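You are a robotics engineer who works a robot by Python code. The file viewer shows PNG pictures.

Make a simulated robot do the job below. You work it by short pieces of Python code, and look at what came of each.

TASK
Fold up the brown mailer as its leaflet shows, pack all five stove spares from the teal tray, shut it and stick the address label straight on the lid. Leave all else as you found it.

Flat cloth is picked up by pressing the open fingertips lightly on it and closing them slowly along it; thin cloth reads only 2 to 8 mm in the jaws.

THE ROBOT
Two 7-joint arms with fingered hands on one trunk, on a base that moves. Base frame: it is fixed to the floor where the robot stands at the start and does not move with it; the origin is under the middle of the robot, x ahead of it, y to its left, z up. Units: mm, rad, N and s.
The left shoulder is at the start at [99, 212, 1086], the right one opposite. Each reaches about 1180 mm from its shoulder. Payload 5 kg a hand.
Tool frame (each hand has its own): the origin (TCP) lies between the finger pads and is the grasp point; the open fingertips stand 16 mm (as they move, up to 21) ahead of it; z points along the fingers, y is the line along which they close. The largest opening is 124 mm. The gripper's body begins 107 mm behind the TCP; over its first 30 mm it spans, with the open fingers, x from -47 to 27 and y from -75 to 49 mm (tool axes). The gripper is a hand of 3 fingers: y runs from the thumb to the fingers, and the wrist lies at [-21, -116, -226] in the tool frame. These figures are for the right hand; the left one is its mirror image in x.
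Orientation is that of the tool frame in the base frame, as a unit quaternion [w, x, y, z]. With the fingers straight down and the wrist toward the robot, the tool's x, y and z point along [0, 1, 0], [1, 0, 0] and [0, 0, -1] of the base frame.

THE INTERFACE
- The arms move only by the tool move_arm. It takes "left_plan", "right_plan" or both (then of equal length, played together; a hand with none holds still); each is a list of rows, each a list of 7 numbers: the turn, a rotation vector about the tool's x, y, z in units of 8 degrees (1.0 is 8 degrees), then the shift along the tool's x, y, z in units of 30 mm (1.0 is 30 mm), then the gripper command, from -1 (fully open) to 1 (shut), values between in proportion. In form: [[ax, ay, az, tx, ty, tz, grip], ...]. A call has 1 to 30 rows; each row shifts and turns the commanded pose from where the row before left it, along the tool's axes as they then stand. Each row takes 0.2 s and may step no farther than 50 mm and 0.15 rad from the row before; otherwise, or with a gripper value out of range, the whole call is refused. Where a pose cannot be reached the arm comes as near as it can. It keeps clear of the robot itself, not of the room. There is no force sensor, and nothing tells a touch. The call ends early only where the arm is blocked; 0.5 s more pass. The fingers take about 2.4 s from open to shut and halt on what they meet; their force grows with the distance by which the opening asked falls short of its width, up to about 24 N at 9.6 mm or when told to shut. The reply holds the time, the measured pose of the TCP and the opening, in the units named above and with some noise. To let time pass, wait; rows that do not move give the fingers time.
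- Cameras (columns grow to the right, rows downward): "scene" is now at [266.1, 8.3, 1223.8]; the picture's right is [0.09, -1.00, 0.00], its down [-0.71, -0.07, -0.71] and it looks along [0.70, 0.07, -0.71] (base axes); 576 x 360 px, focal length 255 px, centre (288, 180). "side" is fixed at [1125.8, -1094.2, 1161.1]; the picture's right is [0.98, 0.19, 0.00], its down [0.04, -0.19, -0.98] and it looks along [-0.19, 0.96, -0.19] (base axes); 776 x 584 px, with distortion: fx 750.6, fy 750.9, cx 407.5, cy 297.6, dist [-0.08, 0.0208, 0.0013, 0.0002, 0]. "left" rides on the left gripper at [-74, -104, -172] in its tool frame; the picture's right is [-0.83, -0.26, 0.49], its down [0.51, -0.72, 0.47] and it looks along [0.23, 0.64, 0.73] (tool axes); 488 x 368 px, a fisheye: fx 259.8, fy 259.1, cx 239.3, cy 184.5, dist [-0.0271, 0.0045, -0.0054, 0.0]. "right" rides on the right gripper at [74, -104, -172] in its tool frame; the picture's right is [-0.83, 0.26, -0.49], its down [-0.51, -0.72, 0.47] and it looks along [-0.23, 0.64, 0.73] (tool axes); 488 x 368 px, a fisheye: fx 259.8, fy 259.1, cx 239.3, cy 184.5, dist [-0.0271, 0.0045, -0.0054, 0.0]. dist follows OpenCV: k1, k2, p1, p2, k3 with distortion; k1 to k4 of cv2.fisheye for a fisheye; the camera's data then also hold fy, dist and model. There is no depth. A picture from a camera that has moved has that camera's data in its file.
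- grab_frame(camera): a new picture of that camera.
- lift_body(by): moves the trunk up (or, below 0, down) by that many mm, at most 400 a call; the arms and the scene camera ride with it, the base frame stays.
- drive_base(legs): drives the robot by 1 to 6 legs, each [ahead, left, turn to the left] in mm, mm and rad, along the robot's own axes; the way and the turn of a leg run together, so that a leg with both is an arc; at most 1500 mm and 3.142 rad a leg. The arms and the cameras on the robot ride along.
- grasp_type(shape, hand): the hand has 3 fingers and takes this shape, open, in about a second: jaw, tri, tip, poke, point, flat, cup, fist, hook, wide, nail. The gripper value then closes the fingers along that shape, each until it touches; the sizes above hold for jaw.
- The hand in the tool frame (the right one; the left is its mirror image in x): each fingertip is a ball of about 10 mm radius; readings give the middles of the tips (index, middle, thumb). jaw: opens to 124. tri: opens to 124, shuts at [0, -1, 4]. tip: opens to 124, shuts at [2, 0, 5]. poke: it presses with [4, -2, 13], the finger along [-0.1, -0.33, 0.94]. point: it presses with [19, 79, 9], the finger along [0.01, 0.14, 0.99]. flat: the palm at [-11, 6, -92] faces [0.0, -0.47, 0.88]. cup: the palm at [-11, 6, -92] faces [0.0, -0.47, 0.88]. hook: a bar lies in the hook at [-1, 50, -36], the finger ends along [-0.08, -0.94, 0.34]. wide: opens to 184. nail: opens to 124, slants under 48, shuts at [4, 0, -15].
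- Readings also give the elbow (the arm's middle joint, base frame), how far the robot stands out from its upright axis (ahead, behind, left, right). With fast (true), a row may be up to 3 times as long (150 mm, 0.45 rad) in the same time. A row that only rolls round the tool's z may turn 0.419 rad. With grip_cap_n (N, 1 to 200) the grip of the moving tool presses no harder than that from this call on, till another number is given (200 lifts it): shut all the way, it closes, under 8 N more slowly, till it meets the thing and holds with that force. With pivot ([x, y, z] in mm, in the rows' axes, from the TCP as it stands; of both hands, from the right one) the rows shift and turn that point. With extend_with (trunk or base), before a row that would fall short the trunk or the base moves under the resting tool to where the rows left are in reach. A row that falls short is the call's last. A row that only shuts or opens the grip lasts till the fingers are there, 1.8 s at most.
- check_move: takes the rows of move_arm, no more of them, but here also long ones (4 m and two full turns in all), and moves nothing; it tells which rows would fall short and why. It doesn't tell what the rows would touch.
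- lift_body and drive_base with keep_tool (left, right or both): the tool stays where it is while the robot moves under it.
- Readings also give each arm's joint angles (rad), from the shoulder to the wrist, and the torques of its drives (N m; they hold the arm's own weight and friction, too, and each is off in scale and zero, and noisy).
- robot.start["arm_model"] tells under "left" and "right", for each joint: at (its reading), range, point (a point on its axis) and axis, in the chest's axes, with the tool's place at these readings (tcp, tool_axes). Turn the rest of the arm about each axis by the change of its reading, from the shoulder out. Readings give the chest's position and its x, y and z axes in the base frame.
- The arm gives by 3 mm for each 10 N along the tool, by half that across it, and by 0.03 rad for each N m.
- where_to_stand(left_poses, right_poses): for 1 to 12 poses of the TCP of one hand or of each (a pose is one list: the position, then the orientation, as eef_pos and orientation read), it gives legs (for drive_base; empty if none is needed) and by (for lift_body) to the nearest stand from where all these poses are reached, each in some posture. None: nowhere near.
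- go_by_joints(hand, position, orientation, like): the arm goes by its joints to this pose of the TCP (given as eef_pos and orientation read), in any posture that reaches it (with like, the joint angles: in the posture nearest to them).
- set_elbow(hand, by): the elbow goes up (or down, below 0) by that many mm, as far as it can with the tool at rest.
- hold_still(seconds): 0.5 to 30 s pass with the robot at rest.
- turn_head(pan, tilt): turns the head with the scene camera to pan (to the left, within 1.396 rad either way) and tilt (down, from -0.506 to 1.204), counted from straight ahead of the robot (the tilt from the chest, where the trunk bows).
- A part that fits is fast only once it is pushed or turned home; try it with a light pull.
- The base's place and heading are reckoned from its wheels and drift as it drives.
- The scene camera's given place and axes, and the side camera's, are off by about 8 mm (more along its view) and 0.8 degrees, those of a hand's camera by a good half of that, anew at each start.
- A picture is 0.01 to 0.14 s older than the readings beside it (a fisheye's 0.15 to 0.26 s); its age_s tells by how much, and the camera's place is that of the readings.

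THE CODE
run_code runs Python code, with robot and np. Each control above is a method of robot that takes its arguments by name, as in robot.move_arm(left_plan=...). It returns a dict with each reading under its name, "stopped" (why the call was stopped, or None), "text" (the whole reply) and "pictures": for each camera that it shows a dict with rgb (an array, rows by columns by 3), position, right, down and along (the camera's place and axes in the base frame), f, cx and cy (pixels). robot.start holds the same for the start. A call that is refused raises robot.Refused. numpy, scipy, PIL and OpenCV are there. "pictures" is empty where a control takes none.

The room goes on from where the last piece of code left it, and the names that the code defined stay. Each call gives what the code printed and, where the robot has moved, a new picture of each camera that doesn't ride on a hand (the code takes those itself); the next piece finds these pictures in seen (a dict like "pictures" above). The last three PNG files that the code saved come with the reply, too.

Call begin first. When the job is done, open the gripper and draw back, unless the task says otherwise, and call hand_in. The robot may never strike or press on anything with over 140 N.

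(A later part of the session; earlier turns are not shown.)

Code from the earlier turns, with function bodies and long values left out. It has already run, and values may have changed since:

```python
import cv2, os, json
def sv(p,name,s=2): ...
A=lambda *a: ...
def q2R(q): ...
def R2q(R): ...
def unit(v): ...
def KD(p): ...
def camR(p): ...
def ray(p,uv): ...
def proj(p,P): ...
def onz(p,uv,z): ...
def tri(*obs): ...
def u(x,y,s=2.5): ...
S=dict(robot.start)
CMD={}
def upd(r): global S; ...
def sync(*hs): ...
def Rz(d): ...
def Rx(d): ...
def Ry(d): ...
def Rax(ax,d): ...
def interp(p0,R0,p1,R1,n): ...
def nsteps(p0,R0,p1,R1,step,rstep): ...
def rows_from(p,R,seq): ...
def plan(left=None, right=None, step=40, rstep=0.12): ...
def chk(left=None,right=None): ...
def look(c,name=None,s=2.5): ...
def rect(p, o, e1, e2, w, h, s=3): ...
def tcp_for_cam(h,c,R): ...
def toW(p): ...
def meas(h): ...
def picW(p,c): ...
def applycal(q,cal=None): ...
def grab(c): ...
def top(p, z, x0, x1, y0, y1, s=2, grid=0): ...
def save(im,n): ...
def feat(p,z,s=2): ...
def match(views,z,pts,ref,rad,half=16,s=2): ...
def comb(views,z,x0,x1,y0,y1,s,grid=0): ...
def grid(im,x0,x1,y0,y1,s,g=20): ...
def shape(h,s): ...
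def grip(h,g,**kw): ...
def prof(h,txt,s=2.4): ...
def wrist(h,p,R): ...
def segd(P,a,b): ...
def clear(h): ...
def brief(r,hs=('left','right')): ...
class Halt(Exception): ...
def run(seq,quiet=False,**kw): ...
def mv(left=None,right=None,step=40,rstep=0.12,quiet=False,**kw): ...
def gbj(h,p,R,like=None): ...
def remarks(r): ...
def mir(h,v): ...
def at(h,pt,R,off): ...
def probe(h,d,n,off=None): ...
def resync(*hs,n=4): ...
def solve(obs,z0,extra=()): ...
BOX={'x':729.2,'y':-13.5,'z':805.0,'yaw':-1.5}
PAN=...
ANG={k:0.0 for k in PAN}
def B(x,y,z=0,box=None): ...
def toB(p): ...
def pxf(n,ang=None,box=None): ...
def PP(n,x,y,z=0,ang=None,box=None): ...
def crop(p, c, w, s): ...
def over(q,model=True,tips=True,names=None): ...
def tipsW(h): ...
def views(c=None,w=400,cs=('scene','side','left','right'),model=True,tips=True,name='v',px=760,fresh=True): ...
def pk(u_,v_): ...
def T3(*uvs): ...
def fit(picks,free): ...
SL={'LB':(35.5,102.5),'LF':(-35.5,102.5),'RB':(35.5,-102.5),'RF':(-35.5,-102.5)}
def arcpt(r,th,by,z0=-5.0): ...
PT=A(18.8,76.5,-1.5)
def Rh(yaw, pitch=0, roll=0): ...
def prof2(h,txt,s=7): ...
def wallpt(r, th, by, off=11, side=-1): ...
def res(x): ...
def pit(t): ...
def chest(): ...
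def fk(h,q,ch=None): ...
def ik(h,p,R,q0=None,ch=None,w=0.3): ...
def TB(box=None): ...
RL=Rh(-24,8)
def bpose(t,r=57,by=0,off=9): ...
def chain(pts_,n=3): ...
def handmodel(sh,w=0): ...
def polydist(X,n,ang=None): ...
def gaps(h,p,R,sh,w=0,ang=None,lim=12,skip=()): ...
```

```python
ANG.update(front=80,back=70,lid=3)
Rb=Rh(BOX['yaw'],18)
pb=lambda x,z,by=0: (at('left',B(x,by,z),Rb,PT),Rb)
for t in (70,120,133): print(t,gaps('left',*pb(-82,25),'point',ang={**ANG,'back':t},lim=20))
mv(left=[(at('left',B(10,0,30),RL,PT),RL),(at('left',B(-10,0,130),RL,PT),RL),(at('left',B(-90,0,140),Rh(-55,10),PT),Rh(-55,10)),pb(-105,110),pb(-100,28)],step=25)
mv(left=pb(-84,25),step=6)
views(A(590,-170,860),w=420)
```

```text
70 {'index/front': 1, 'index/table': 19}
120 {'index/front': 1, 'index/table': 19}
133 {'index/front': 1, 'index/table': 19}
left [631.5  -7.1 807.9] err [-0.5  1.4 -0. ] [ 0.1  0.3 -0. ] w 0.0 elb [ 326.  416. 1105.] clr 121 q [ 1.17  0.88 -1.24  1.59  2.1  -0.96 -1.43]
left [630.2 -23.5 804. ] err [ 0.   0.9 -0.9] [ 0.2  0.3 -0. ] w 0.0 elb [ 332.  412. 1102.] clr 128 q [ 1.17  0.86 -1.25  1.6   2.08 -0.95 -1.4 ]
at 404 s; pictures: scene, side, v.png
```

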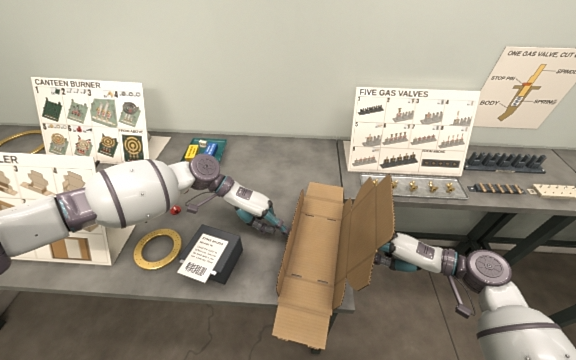

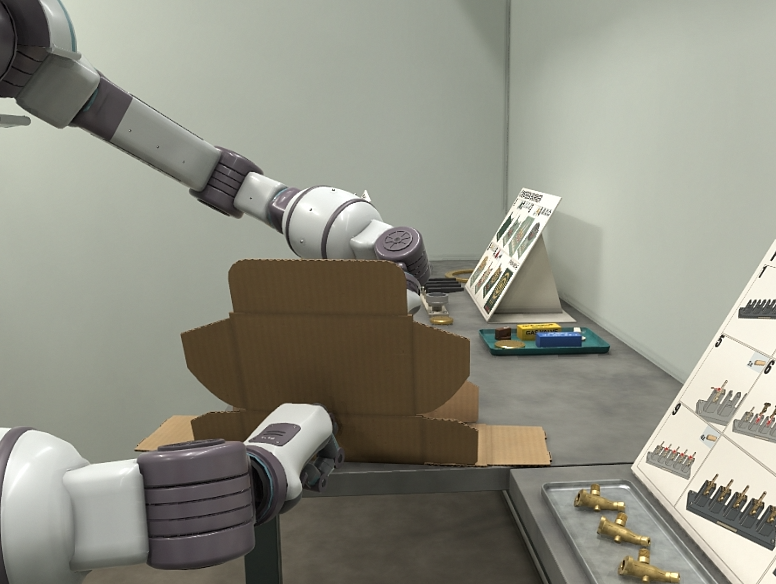

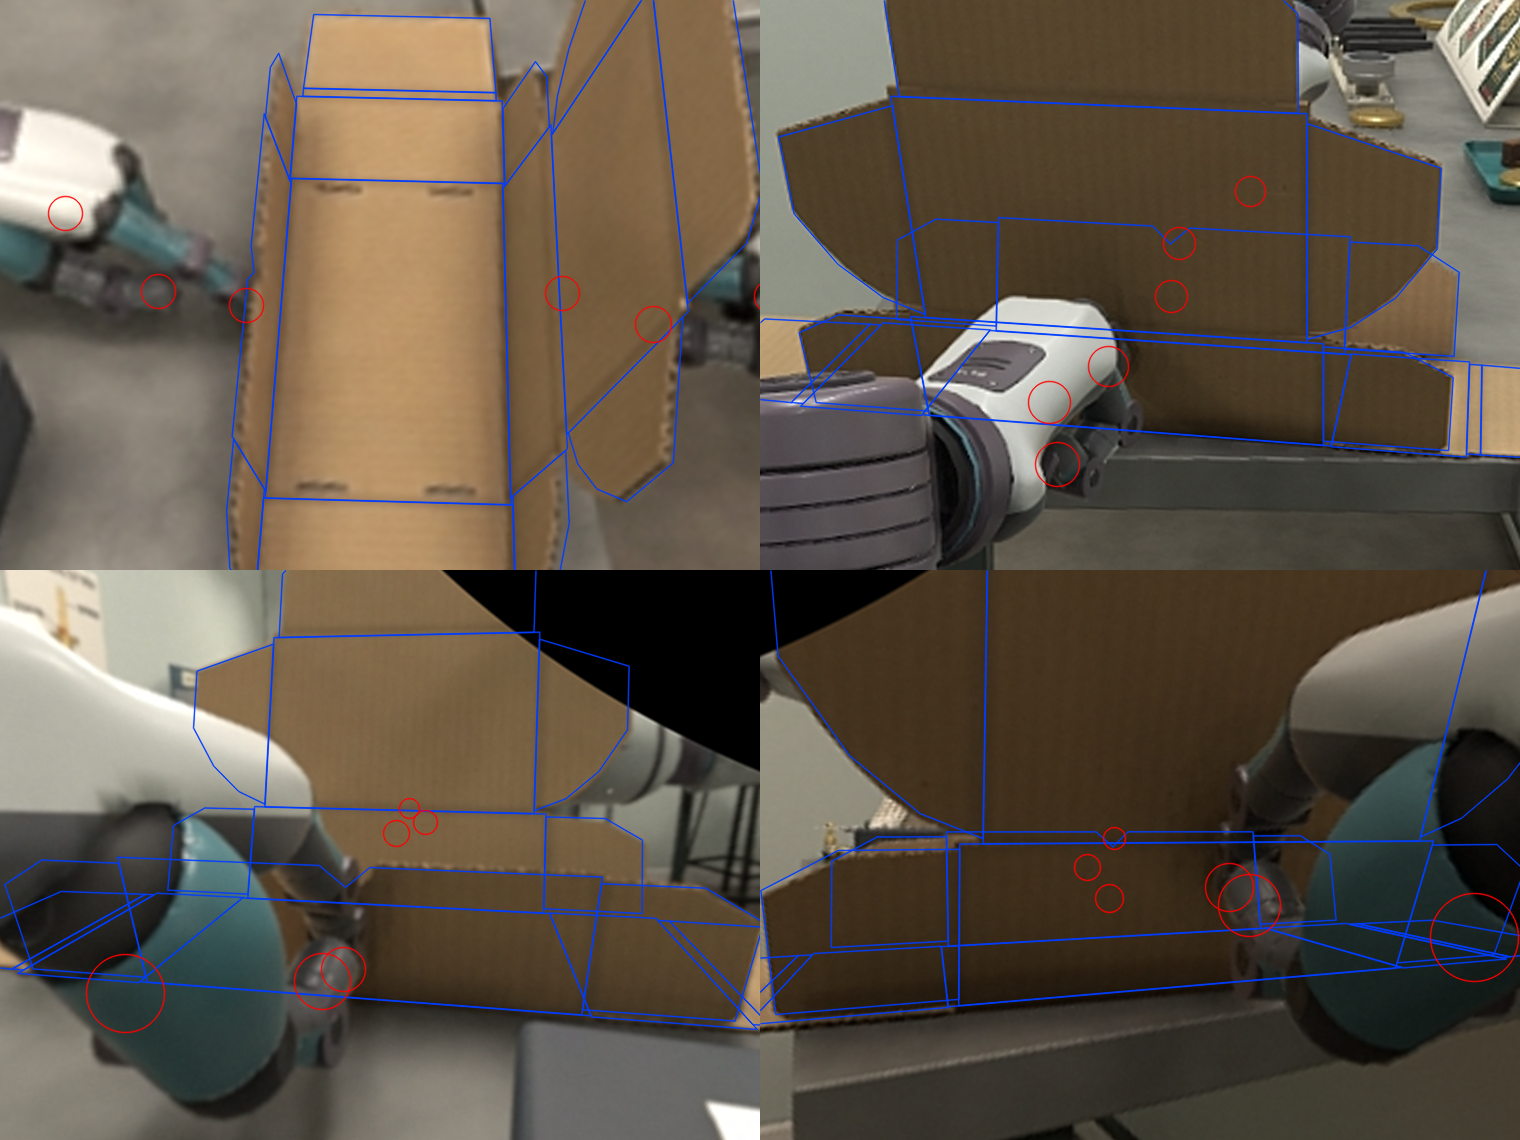

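```python
ts=list(range(72,119,4))
mv(right=[bpose(t) for t in ts],left=[pb(np.interp(t,[72,118],[-83,-76]),24) for t in ts],step=8,rstep=0.06)
ANG.update(back=116,front=90)
views(A(590,-170,880),w=480)
```

```text
left [628.8 -28.8 804.1] err [-0.5  3.3  0.2] [ 0.1  0.2 -0.1] w 0.0 elb [ 334.  409. 1101.] clr 130 q [ 1.18  0.85 -1.26  1.6   2.08 -0.93 -1.4 ]
right [ 586.  -304.3  837.9] err [-0.4 -1.1 -0.8] [0.2 0.3 0.3] w 119.0 elb [ 161. -651.  952.] clr 353 q [ 0.48  0.7  -0.31  1.92  1.42 -1.18 -0.9 ]
at 407 s; pictures: scene, side, v.png
```

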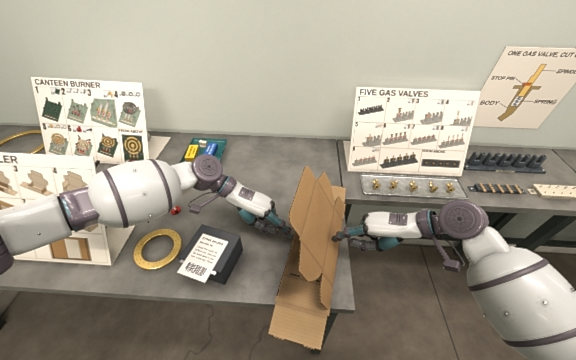

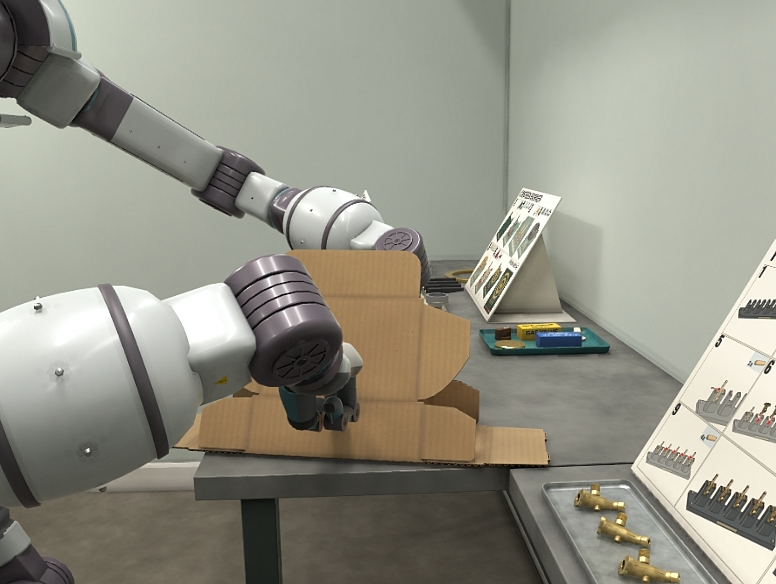

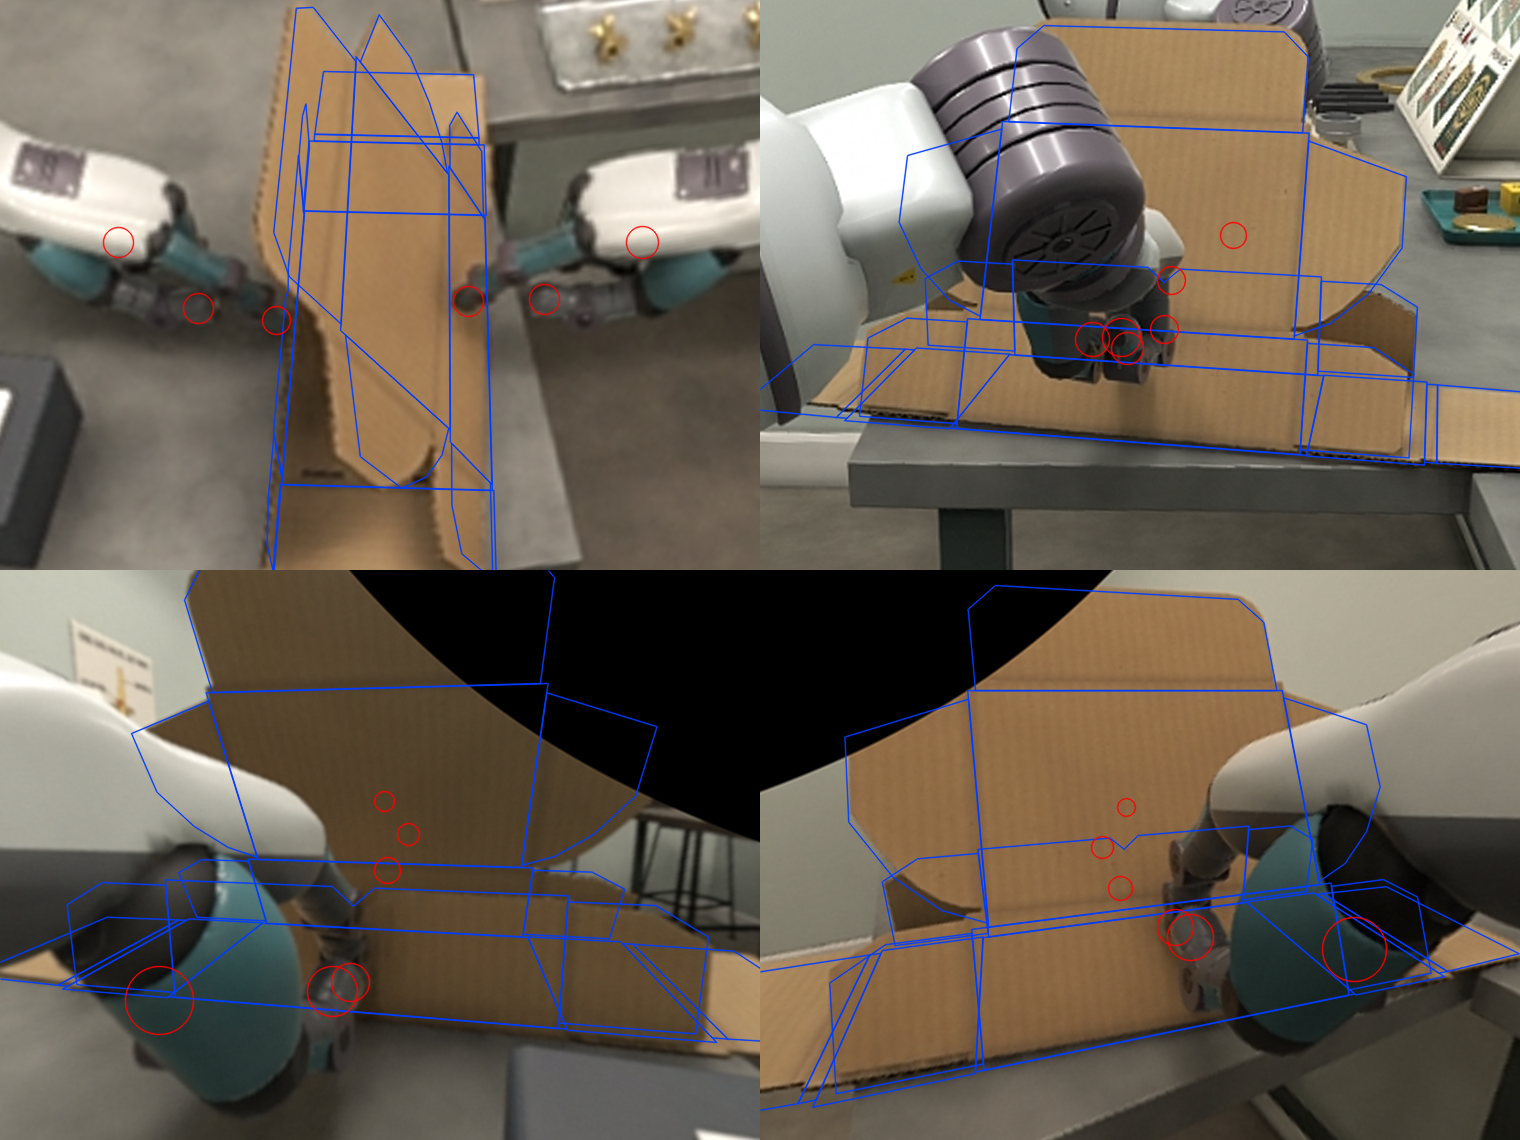

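```python
mv(right=[bpose(t) for t in (122,126,130,134)],step=8,rstep=0.06)
ANG.update(back=133,front=90)
views(A(590,-170,880),w=480,name='v0',cs=('scene','side'))
mv(right=[bpose(t) for t in (125,115,105,95,85,75)],step=8,rstep=0.06)
mv(right=(CMD['right'][0]+A(-20,-60,40),Rh(65,25)),left=pb(-110,40),step=15)
ANG.update(back=87,front=85)
views(A(590,-190,880),w=480)
```

```text
right [ 590.9 -288.9  837.9] err [-0.6 -0.2  0.1] [0.2 0.2 0. ] w 0.2 elb [ 194. -644.  959.] clr 348 q [ 0.56  0.68 -0.39  1.92  1.34 -1.25 -0.83]
right [ 578.5 -331.6  810.9] err [ 0.2  0.3 -1.7] [0.1 0.2 0.1] w 119.1 elb [  80. -623.  921.] clr 360 q [ 0.26  0.61 -0.09  1.82  1.75 -1.05 -1.28]
left [633.1   1.6 819.4] err [ 0.   0.2 -0.5] [ 0.1  0.2 -0. ] w 0.0 elb [ 325.  420. 1110.] clr 118 q [ 1.18  0.89 -1.23  1.6   2.1  -0.98 -1.42]
right [ 557.2 -391.6  850.4] err [-1.1  0.2 -2.2] [-0.2  0.2  0. ] w 119.1 elb [  66. -686.  973.] clr 388 q [ 0.2   0.77 -0.03  1.96  1.64 -1.03 -1.04]
at 413 s; pictures: scene, side, v0.png, v.png
```

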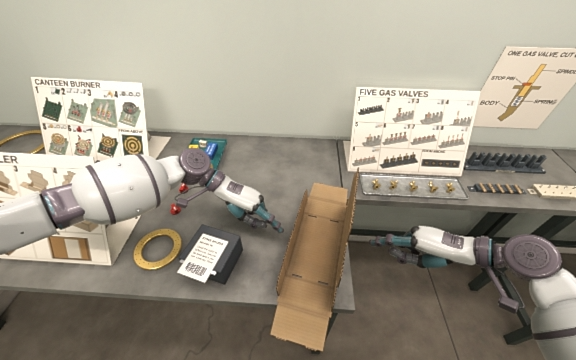

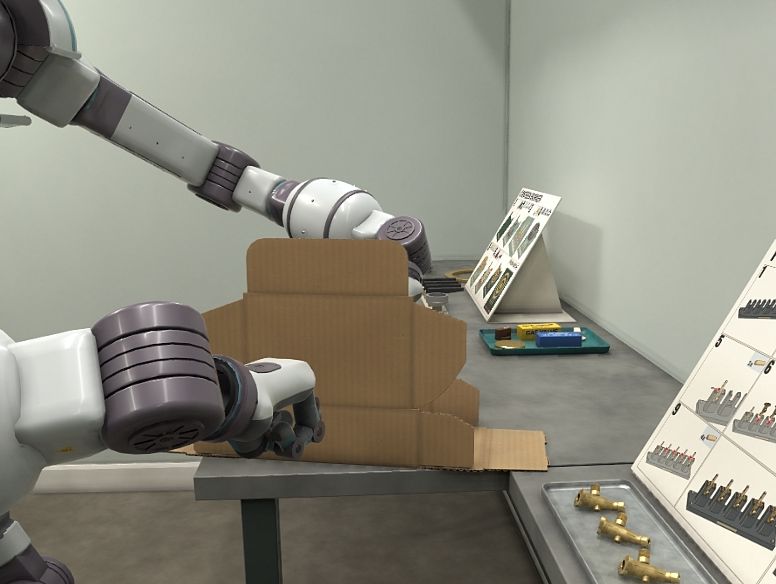

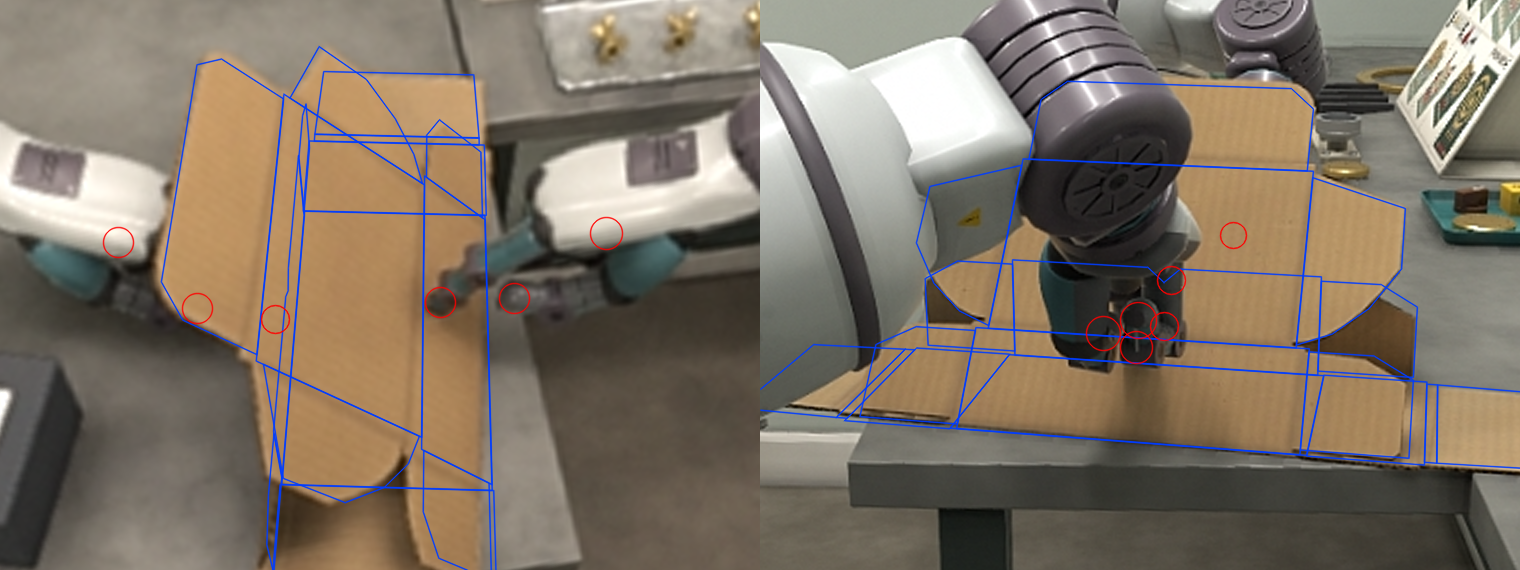

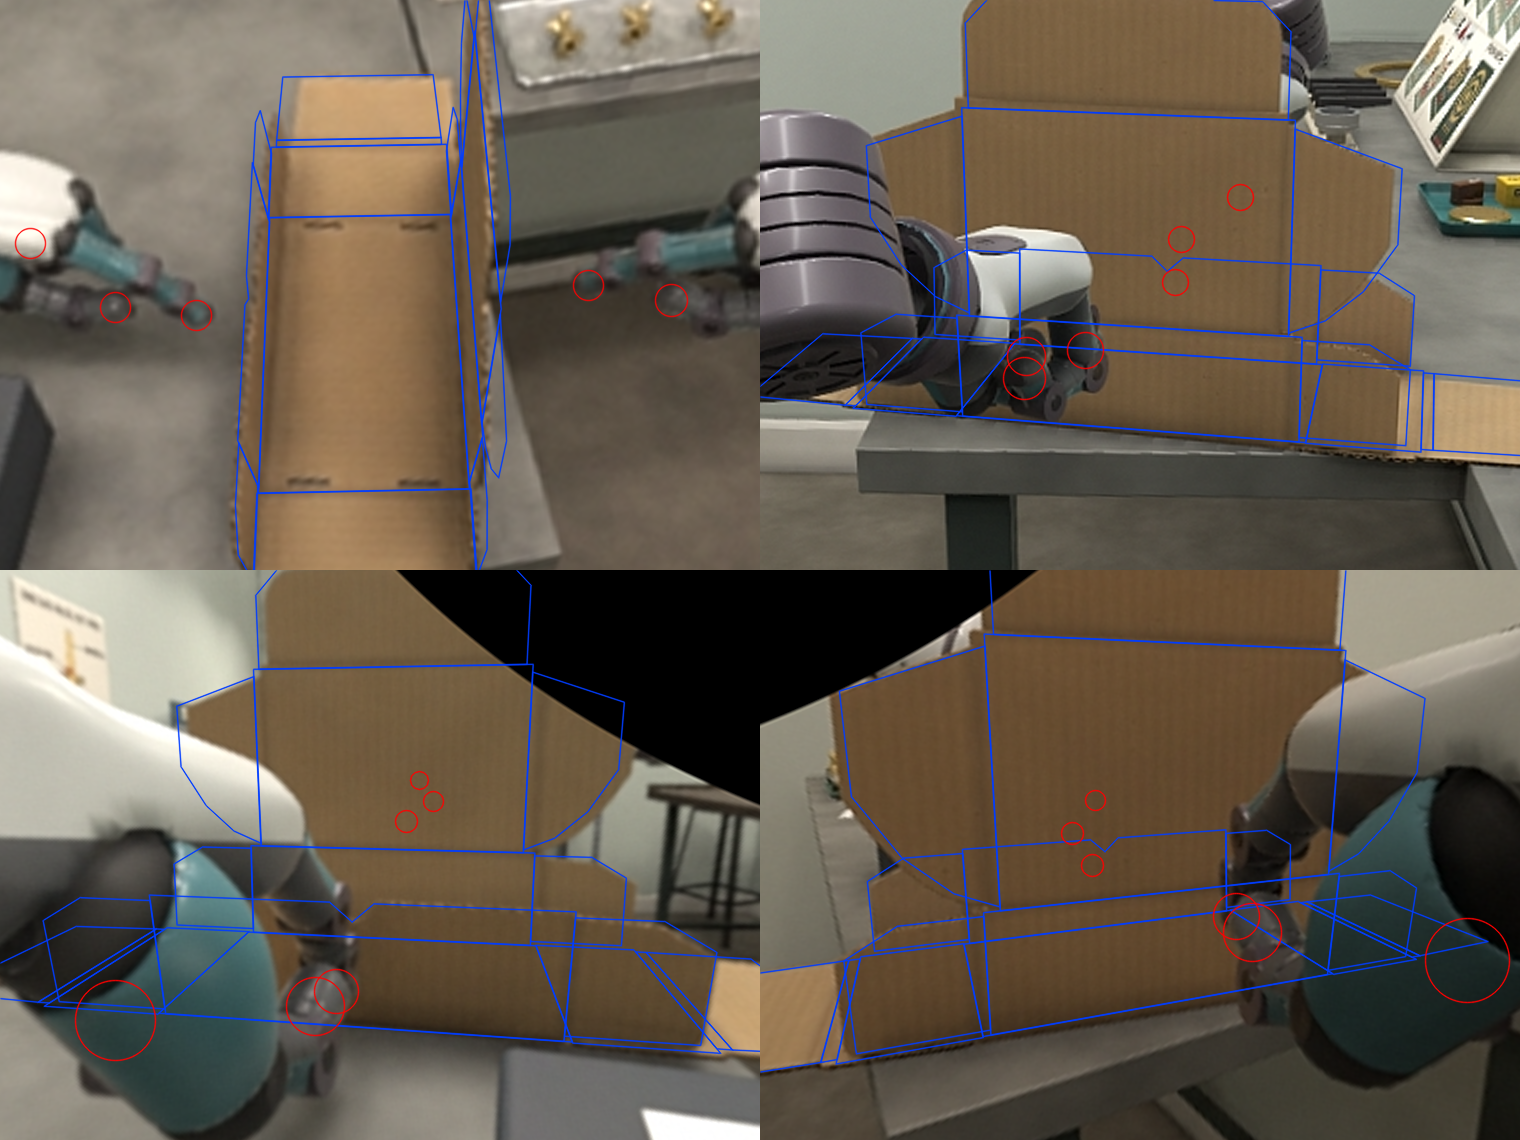

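```python
fit([('base',SL['LF'],(322,226)),('base',SL['LB'],(419,226)),('base',SL['RF'],(308,482)),('base',SL['RB'],(419,483)),
 ('front',(-136,-11),(372,903)),('feR',(-119,-168),(717,956)),('front',(-136,0),(254,299)),
 ('lid',(263,-97),(957,99)),('lid',(263,97),(1290,113)),('lid',(263,-97),(542,668)),('lid',(263,97),(263,670)),('lid',(263,-97),(972,630)),('lid',(263,97),(1342,650)),
 ('back',(135,-100),(972,906)),('back',(135,100),(1290,333))],['x','y','yaw','front','back','lid'])
mv(left=[pb(-130,130)],right=[(A(560,-480,980),Rh(50,15))])
shape('left','jaw'); grip('left',0.1)
RL=Rh(BOX['yaw'],0)
mv(left=[(B(-70,0,130),RL)]); resync('left',n=2)
print(gaps('left',B(-68,0,43),RL,'jaw',55))
mv(left=[(B(-68,0,43),RL)],step=15)
grip('left',1,grip_cap_n=20); upd(robot.hold_still(seconds=0.5)); print(S['left_fingertips'])
p0=CMD['left'][0].copy()
W1=[(p0+A(3,0,2),RL),(A(612,-112,p0[2]+2),Rh(-60)),(A(622,-116,p0[2]+2),Rh(-25)),(A(625,-118,p0[2]+2),Rh(2)),(A(625,-118,p0[2]),Rh(2))]
chk(left=W1)
```

```text
{'x': 590.6, 'y': -181.1, 'yaw': -98.5, 'front': 85.5, 'back': 95.6, 'lid': -7.4} res [0.8 0.8 1.5 1.7 1.9 1.4 5.9 3.9 4.7 3.2 1.8 2.3 1.5 4.6 2.9]
left [636.8  17.1 908.9] err [ 0.1 -0.1 -1. ] [ 0.1  0.2 -0. ] w 0.0 elb [ 321.  445. 1150.] clr 121 q [ 1.27  0.97 -1.21  1.7   2.13 -1.04 -1.32]
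right [ 561.  -479.5  979.9] err [ 1.   0.5 -0.1] [-0.1  0.3  0.3] w 119.1 elb [  63. -757. 1061.] clr 426 q [ 0.14  1.    0.2   2.15  1.51 -1.05 -0.54]
left [ 600.6 -110.5  935.5] err [-0.3  1.4  0.5] [-0.2  0.3 -0. ] w 55.4 elb [ 409.  381. 1181.] clr 204 q [ 1.49  0.77 -1.4   1.9   1.68 -1.04 -0.74]
resync left [-0.5  0.6 -0.6]
{}
left [ 601.5 -114.9  847.2] err [ 0.9 -1.  -0.8] [-0.  0. -0.] w 55.4 elb [ 405.  367. 1140.] clr 190 q [ 1.4   0.74 -1.45  1.82  1.61 -0.96 -0.81]
[[-9.5, 7.8, 3.7], [15.0, 6.9, 4.0], [-0.7, -11.1, 3.8]]
every row is in reach
left fingertips at the last pose, as now bent (base frame): [[906.0, -182.0, 844.0], [901.0, -159.0, 844.0], [887.0, -179.0, 845.0]]
at 425 s; pictures: scene, side
```

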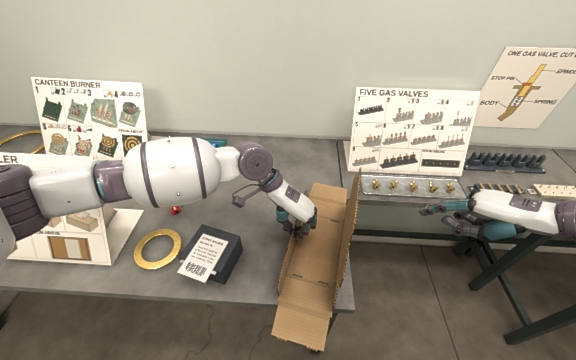

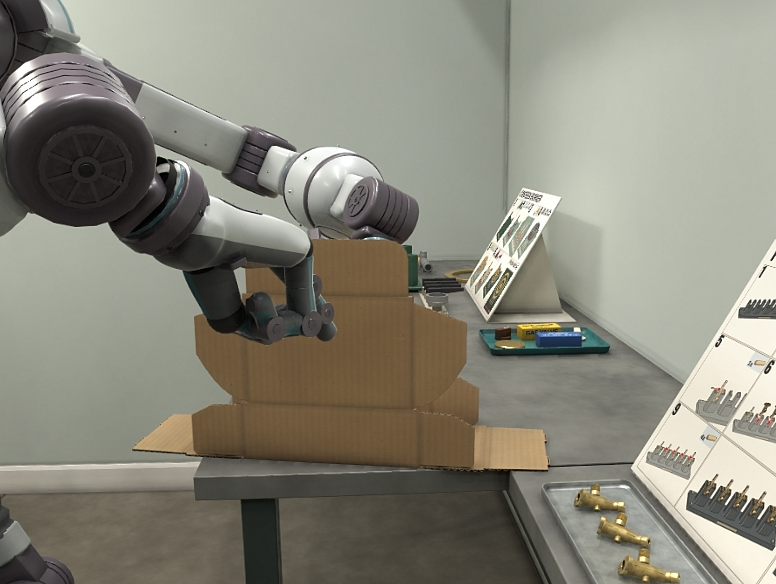

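```python
mv(left=W1,step=10,rstep=0.06)
BOX.update(x=692,y=-118,yaw=0); ANG.update(front=90,back=92,lid=-3)
views(B(0,0,60),w=560,model=False)
```

```text
left [ 625.5 -118.4  849.5] err [ 0.5 -0.4  1.5] [ 0.1 -0.2 -0.4] w 0.4 elb [ 373.  320. 1036.] clr 202 q [ 1.12  0.61 -1.26  2.08  0.31 -1.55  1.31]
at 433 s; pictures: scene, side, v.png
```

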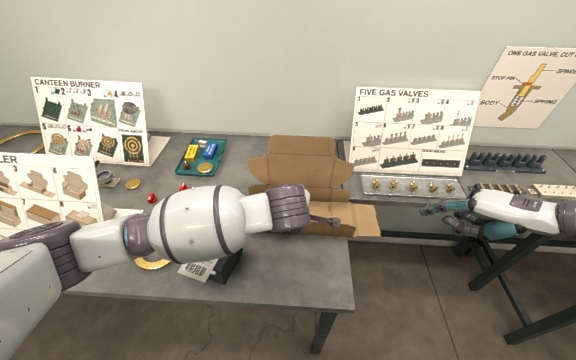

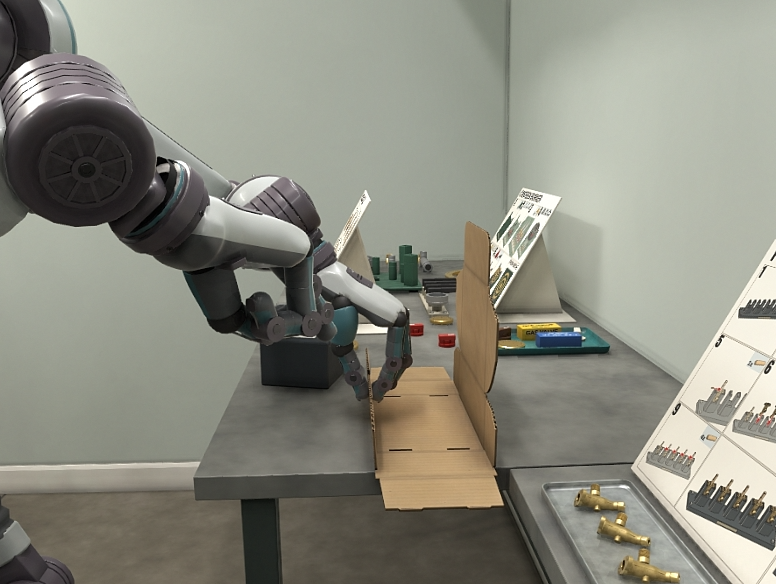

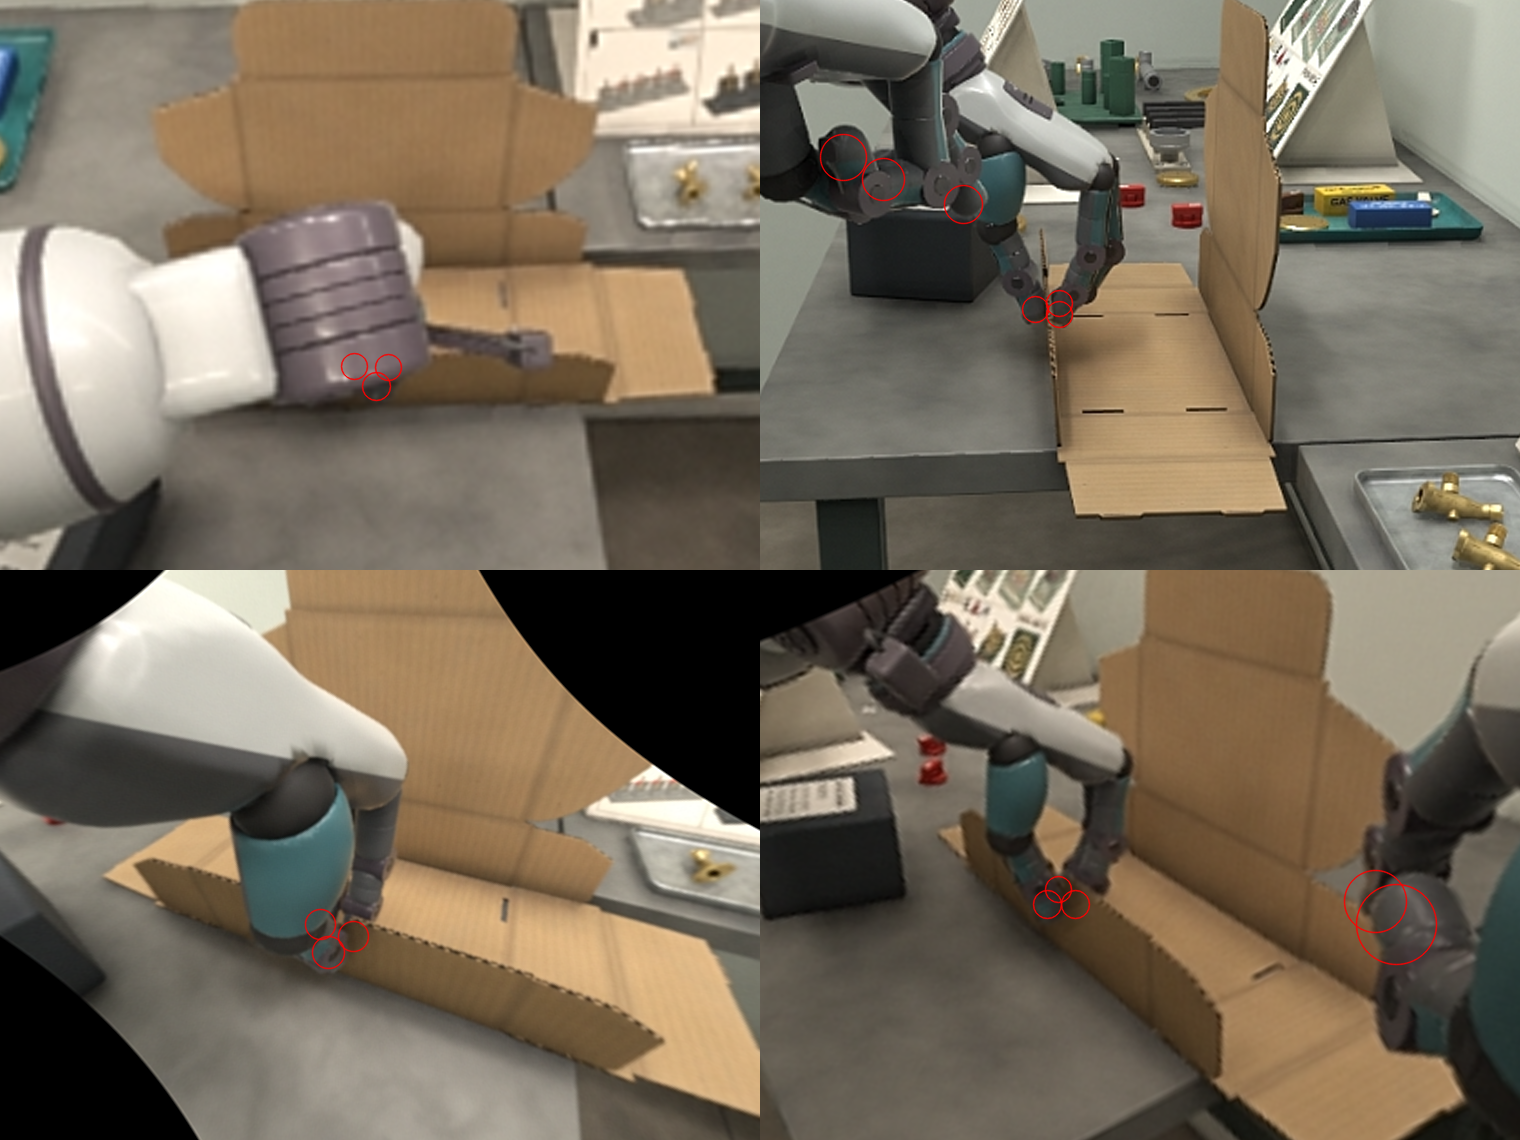

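```python
fit([('base',SL['RF'],(1102,411)),('base',SL['RB'],(1206,409)),('base',SL['LB'],(1172,314)),('base',SL['RB'],(504,294)),('base',SL['RB'],(505,910)),('base',SL['RB'],(1267,972)),
 ('feR',(-119,-168),(663,1041)),('feR',(-119,-168),(1222,1016)),('feR',(-119,-168),(613,363)),('feL',(-119,168),(136,863)),
 ('beR',(119,-168),(611,858)),('beR',(119,-168),(1276,364)),('beR',(119,-168),(585,226)),('beL',(119,168),(166,228)),
 ('lid',(263,-97),(516,74)),('lid',(263,97),(236,76)),('lid',(263,-97),(1266,118)),('lid',(263,-97),(1325,680)),('lid',(263,97),(1141,640)),('lid',(263,97),(289,610))],['x','y','z','yaw','front','back','lid'])
views(B(0,0,60),w=560,fresh=False)
```

```text
{'x': 692.7, 'y': -115.5, 'z': 805.5, 'yaw': 3.1, 'front': 89.3, 'back': 89.6, 'lid': -1.9} res [1.9 0.9 0.9 0.7 0.4 2.3 1.6 2.7 2.4 0.8 2.3 5.6 5.5 4.5 0.9 2.7 3.6 1.7 5.4 3. ]
at 433 s; pictures: v.png
```

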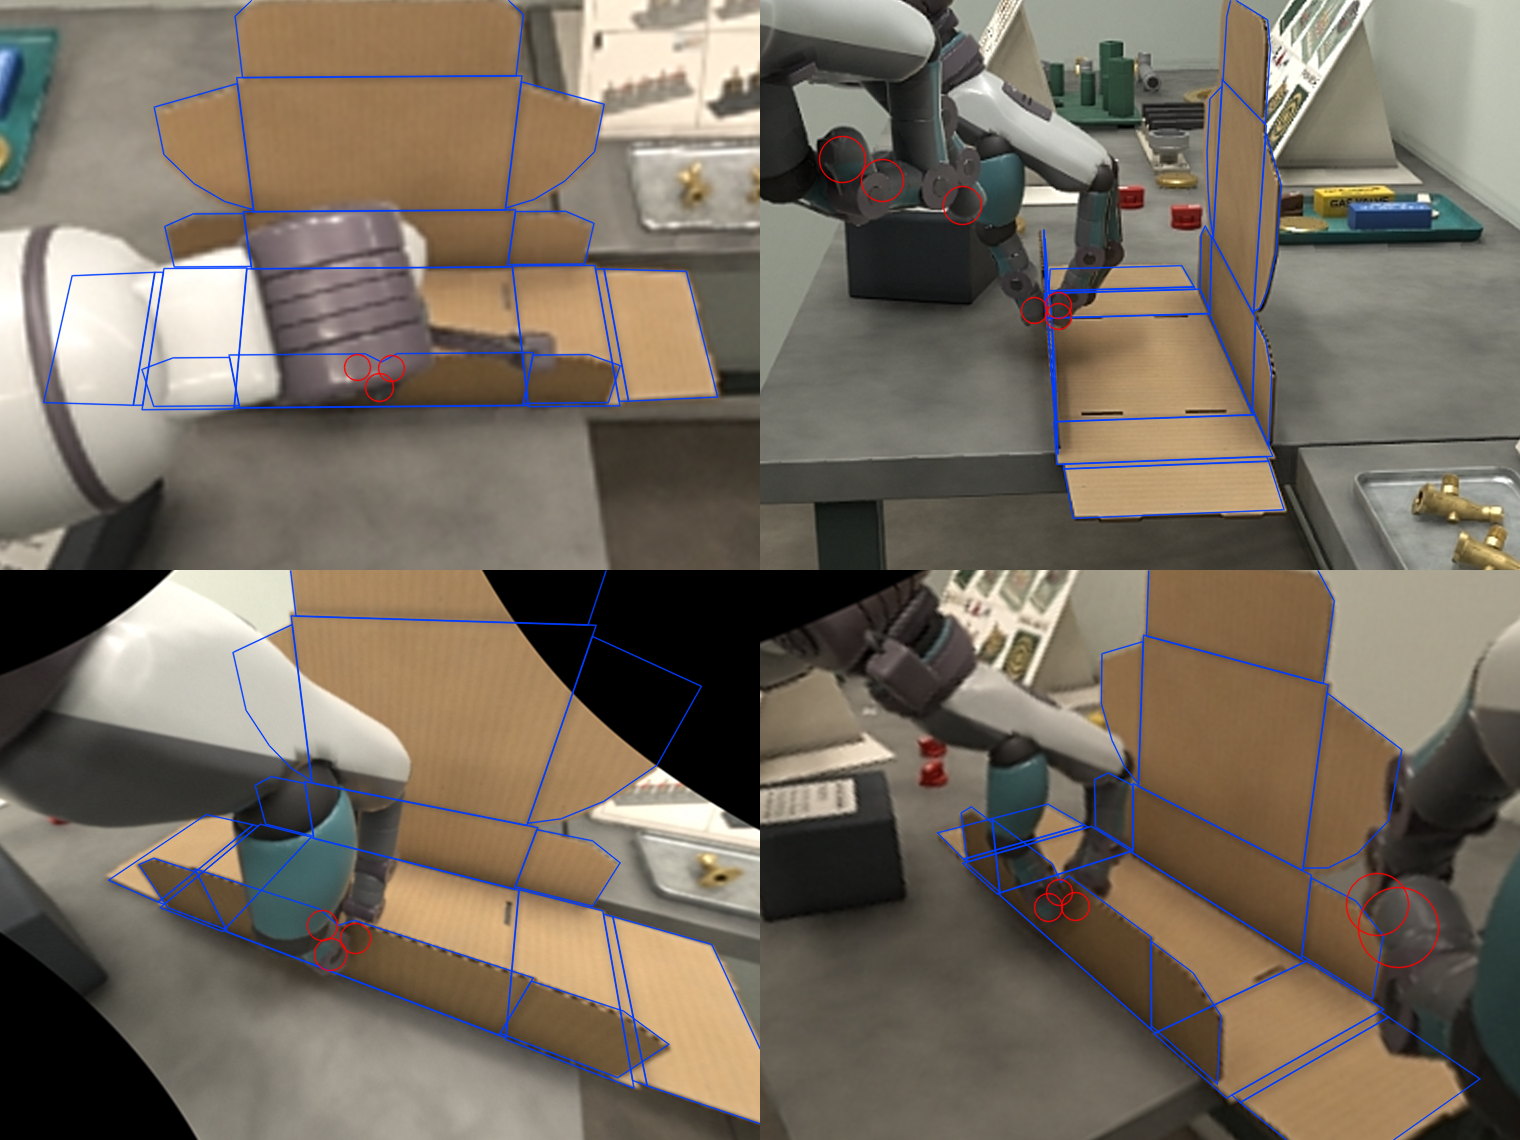

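```python
BOX['z']=805
def earpose(h,e,phi,r=46,z=32,off=10.5,pitch=20):
    s=1 if h=='left' else -1; f=np.radians(phi)
    P=A(e*66,s*105)+r*A(-e*np.sin(f),s*np.cos(f))+off*A(e*np.cos(f),s*np.sin(f))
    hd=np.interp(phi,[0,60,130],[92,80,65]) if e>0 else np.interp(phi,[0,90,130],[60,65,70])
    R=Rh(BOX['yaw']-s*hd,pitch)
    return (at(h,B(P[0],P[1],z),R,PT),R)
for e,n in ((-1,'feR'),(1,'beR')):
    for phi in (0,30,60,90,110,132):
        print(n,phi,gaps('right',*earpose('right',e,phi),'point',ang={**ANG,n:phi,**({'feR':88} if e>0 else {})},lim=10),ik('right',*earpose('right',e,phi))[0].round(2))
```

```text
feR 0 {'index/feR': 0} [ 0.37  0.67 -0.19  1.88  1.42 -1.03 -0.92]
feR 30 {'index/feR': 0} [ 0.44  0.64 -0.21  1.8   1.43 -1.07 -0.96]
feR 60 {'index/feR': 1} [ 0.51  0.61 -0.24  1.75  1.42 -1.11 -0.98]
feR 90 {'index/feR': 1} [ 0.55  0.57 -0.28  1.72  1.41 -1.13 -0.98]
feR 110 {'index/feR': 2} [ 0.58  0.55 -0.3   1.69  1.41 -1.16 -1.  ]
feR 132 {'index/feR': 2} [ 0.6   0.53 -0.32  1.69  1.41 -1.18 -1.02]
beR 0 {'index/beR': -2} [ 1.06  0.36 -0.32  0.93  1.47 -1.64 -1.58]
beR 30 {'index/beR': 0} [ 0.92  0.43 -0.3   1.16  1.51 -1.54 -1.44]
beR 60 {'index/beR': 1} [ 0.81  0.47 -0.3   1.34  1.51 -1.42 -1.3 ]
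beR 90 {'index/beR': 1} [ 0.72  0.5  -0.3   1.49  1.47 -1.29 -1.16]
beR 110 {'index/feR': 9, 'index/beR': 2} [ 0.68  0.5  -0.31  1.57  1.42 -1.21 -1.07]
beR 132 {'index/beR': 2, 'thumb/feR': 9} [ 0.65  0.49 -0.33  1.62  1.35 -1.14 -0.97]
at 433 s; pictures: none, as the robot has not moved
```

```python
def up(pose,dz): return (pose[0]+A(0,0,dz),pose[1])
def earfold(h,e,mx=132,start=0,show=True):
    n=('fe' if e<0 else 'be')+('L' if h=='left' else 'R')
    mv(**{h:[earpose(h,e,p) for p in list(np.arange(start,mx,8))+[mx]]},step=8,rstep=0.06)
    ANG[n]=mx
    if show: views(B(0,105 if h=='left' else -105,35),w=260,name='v0')
    mv(**{h:[earpose(h,e,p) for p in np.arange(mx-10,69,-10)]+[earpose(h,e,70,off=35)]},step=10,rstep=0.08)
    ANG[n]=88
p=earpose('right',-1,0,off=28)
mv(right=[up(p,110),p],step=25)
earfold('right',-1)
views(B(0,-105,35),w=260)
```

```text
right [ 591.4 -342.6  807.2] err [-0.   1.  -2.2] [-0.1  0.2  0. ] w 119.1 elb [ 110. -668.  962.] clr 347 q [ 0.34  0.74 -0.24  1.91  1.45 -0.96 -0.9 ]
right [ 670.  -272.   806.4] err [ 0.4  0.6 -3. ] [-0.   0.2 -0.2] w 119.1 elb [ 223. -610.  940.] clr 267 q [ 0.62  0.6  -0.4   1.69  1.47 -1.1  -1.01]
right [ 654.4 -342.6  808.4] err [-1.3  1.3 -1. ] [-0.2  0.2  0.3] w 119.1 elb [ 178. -648.  956.] clr 285 q [ 0.52  0.69 -0.3   1.73  1.51 -1.06 -1.01]
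at 442 s; pictures: scene, side, v0.png, v.png
```

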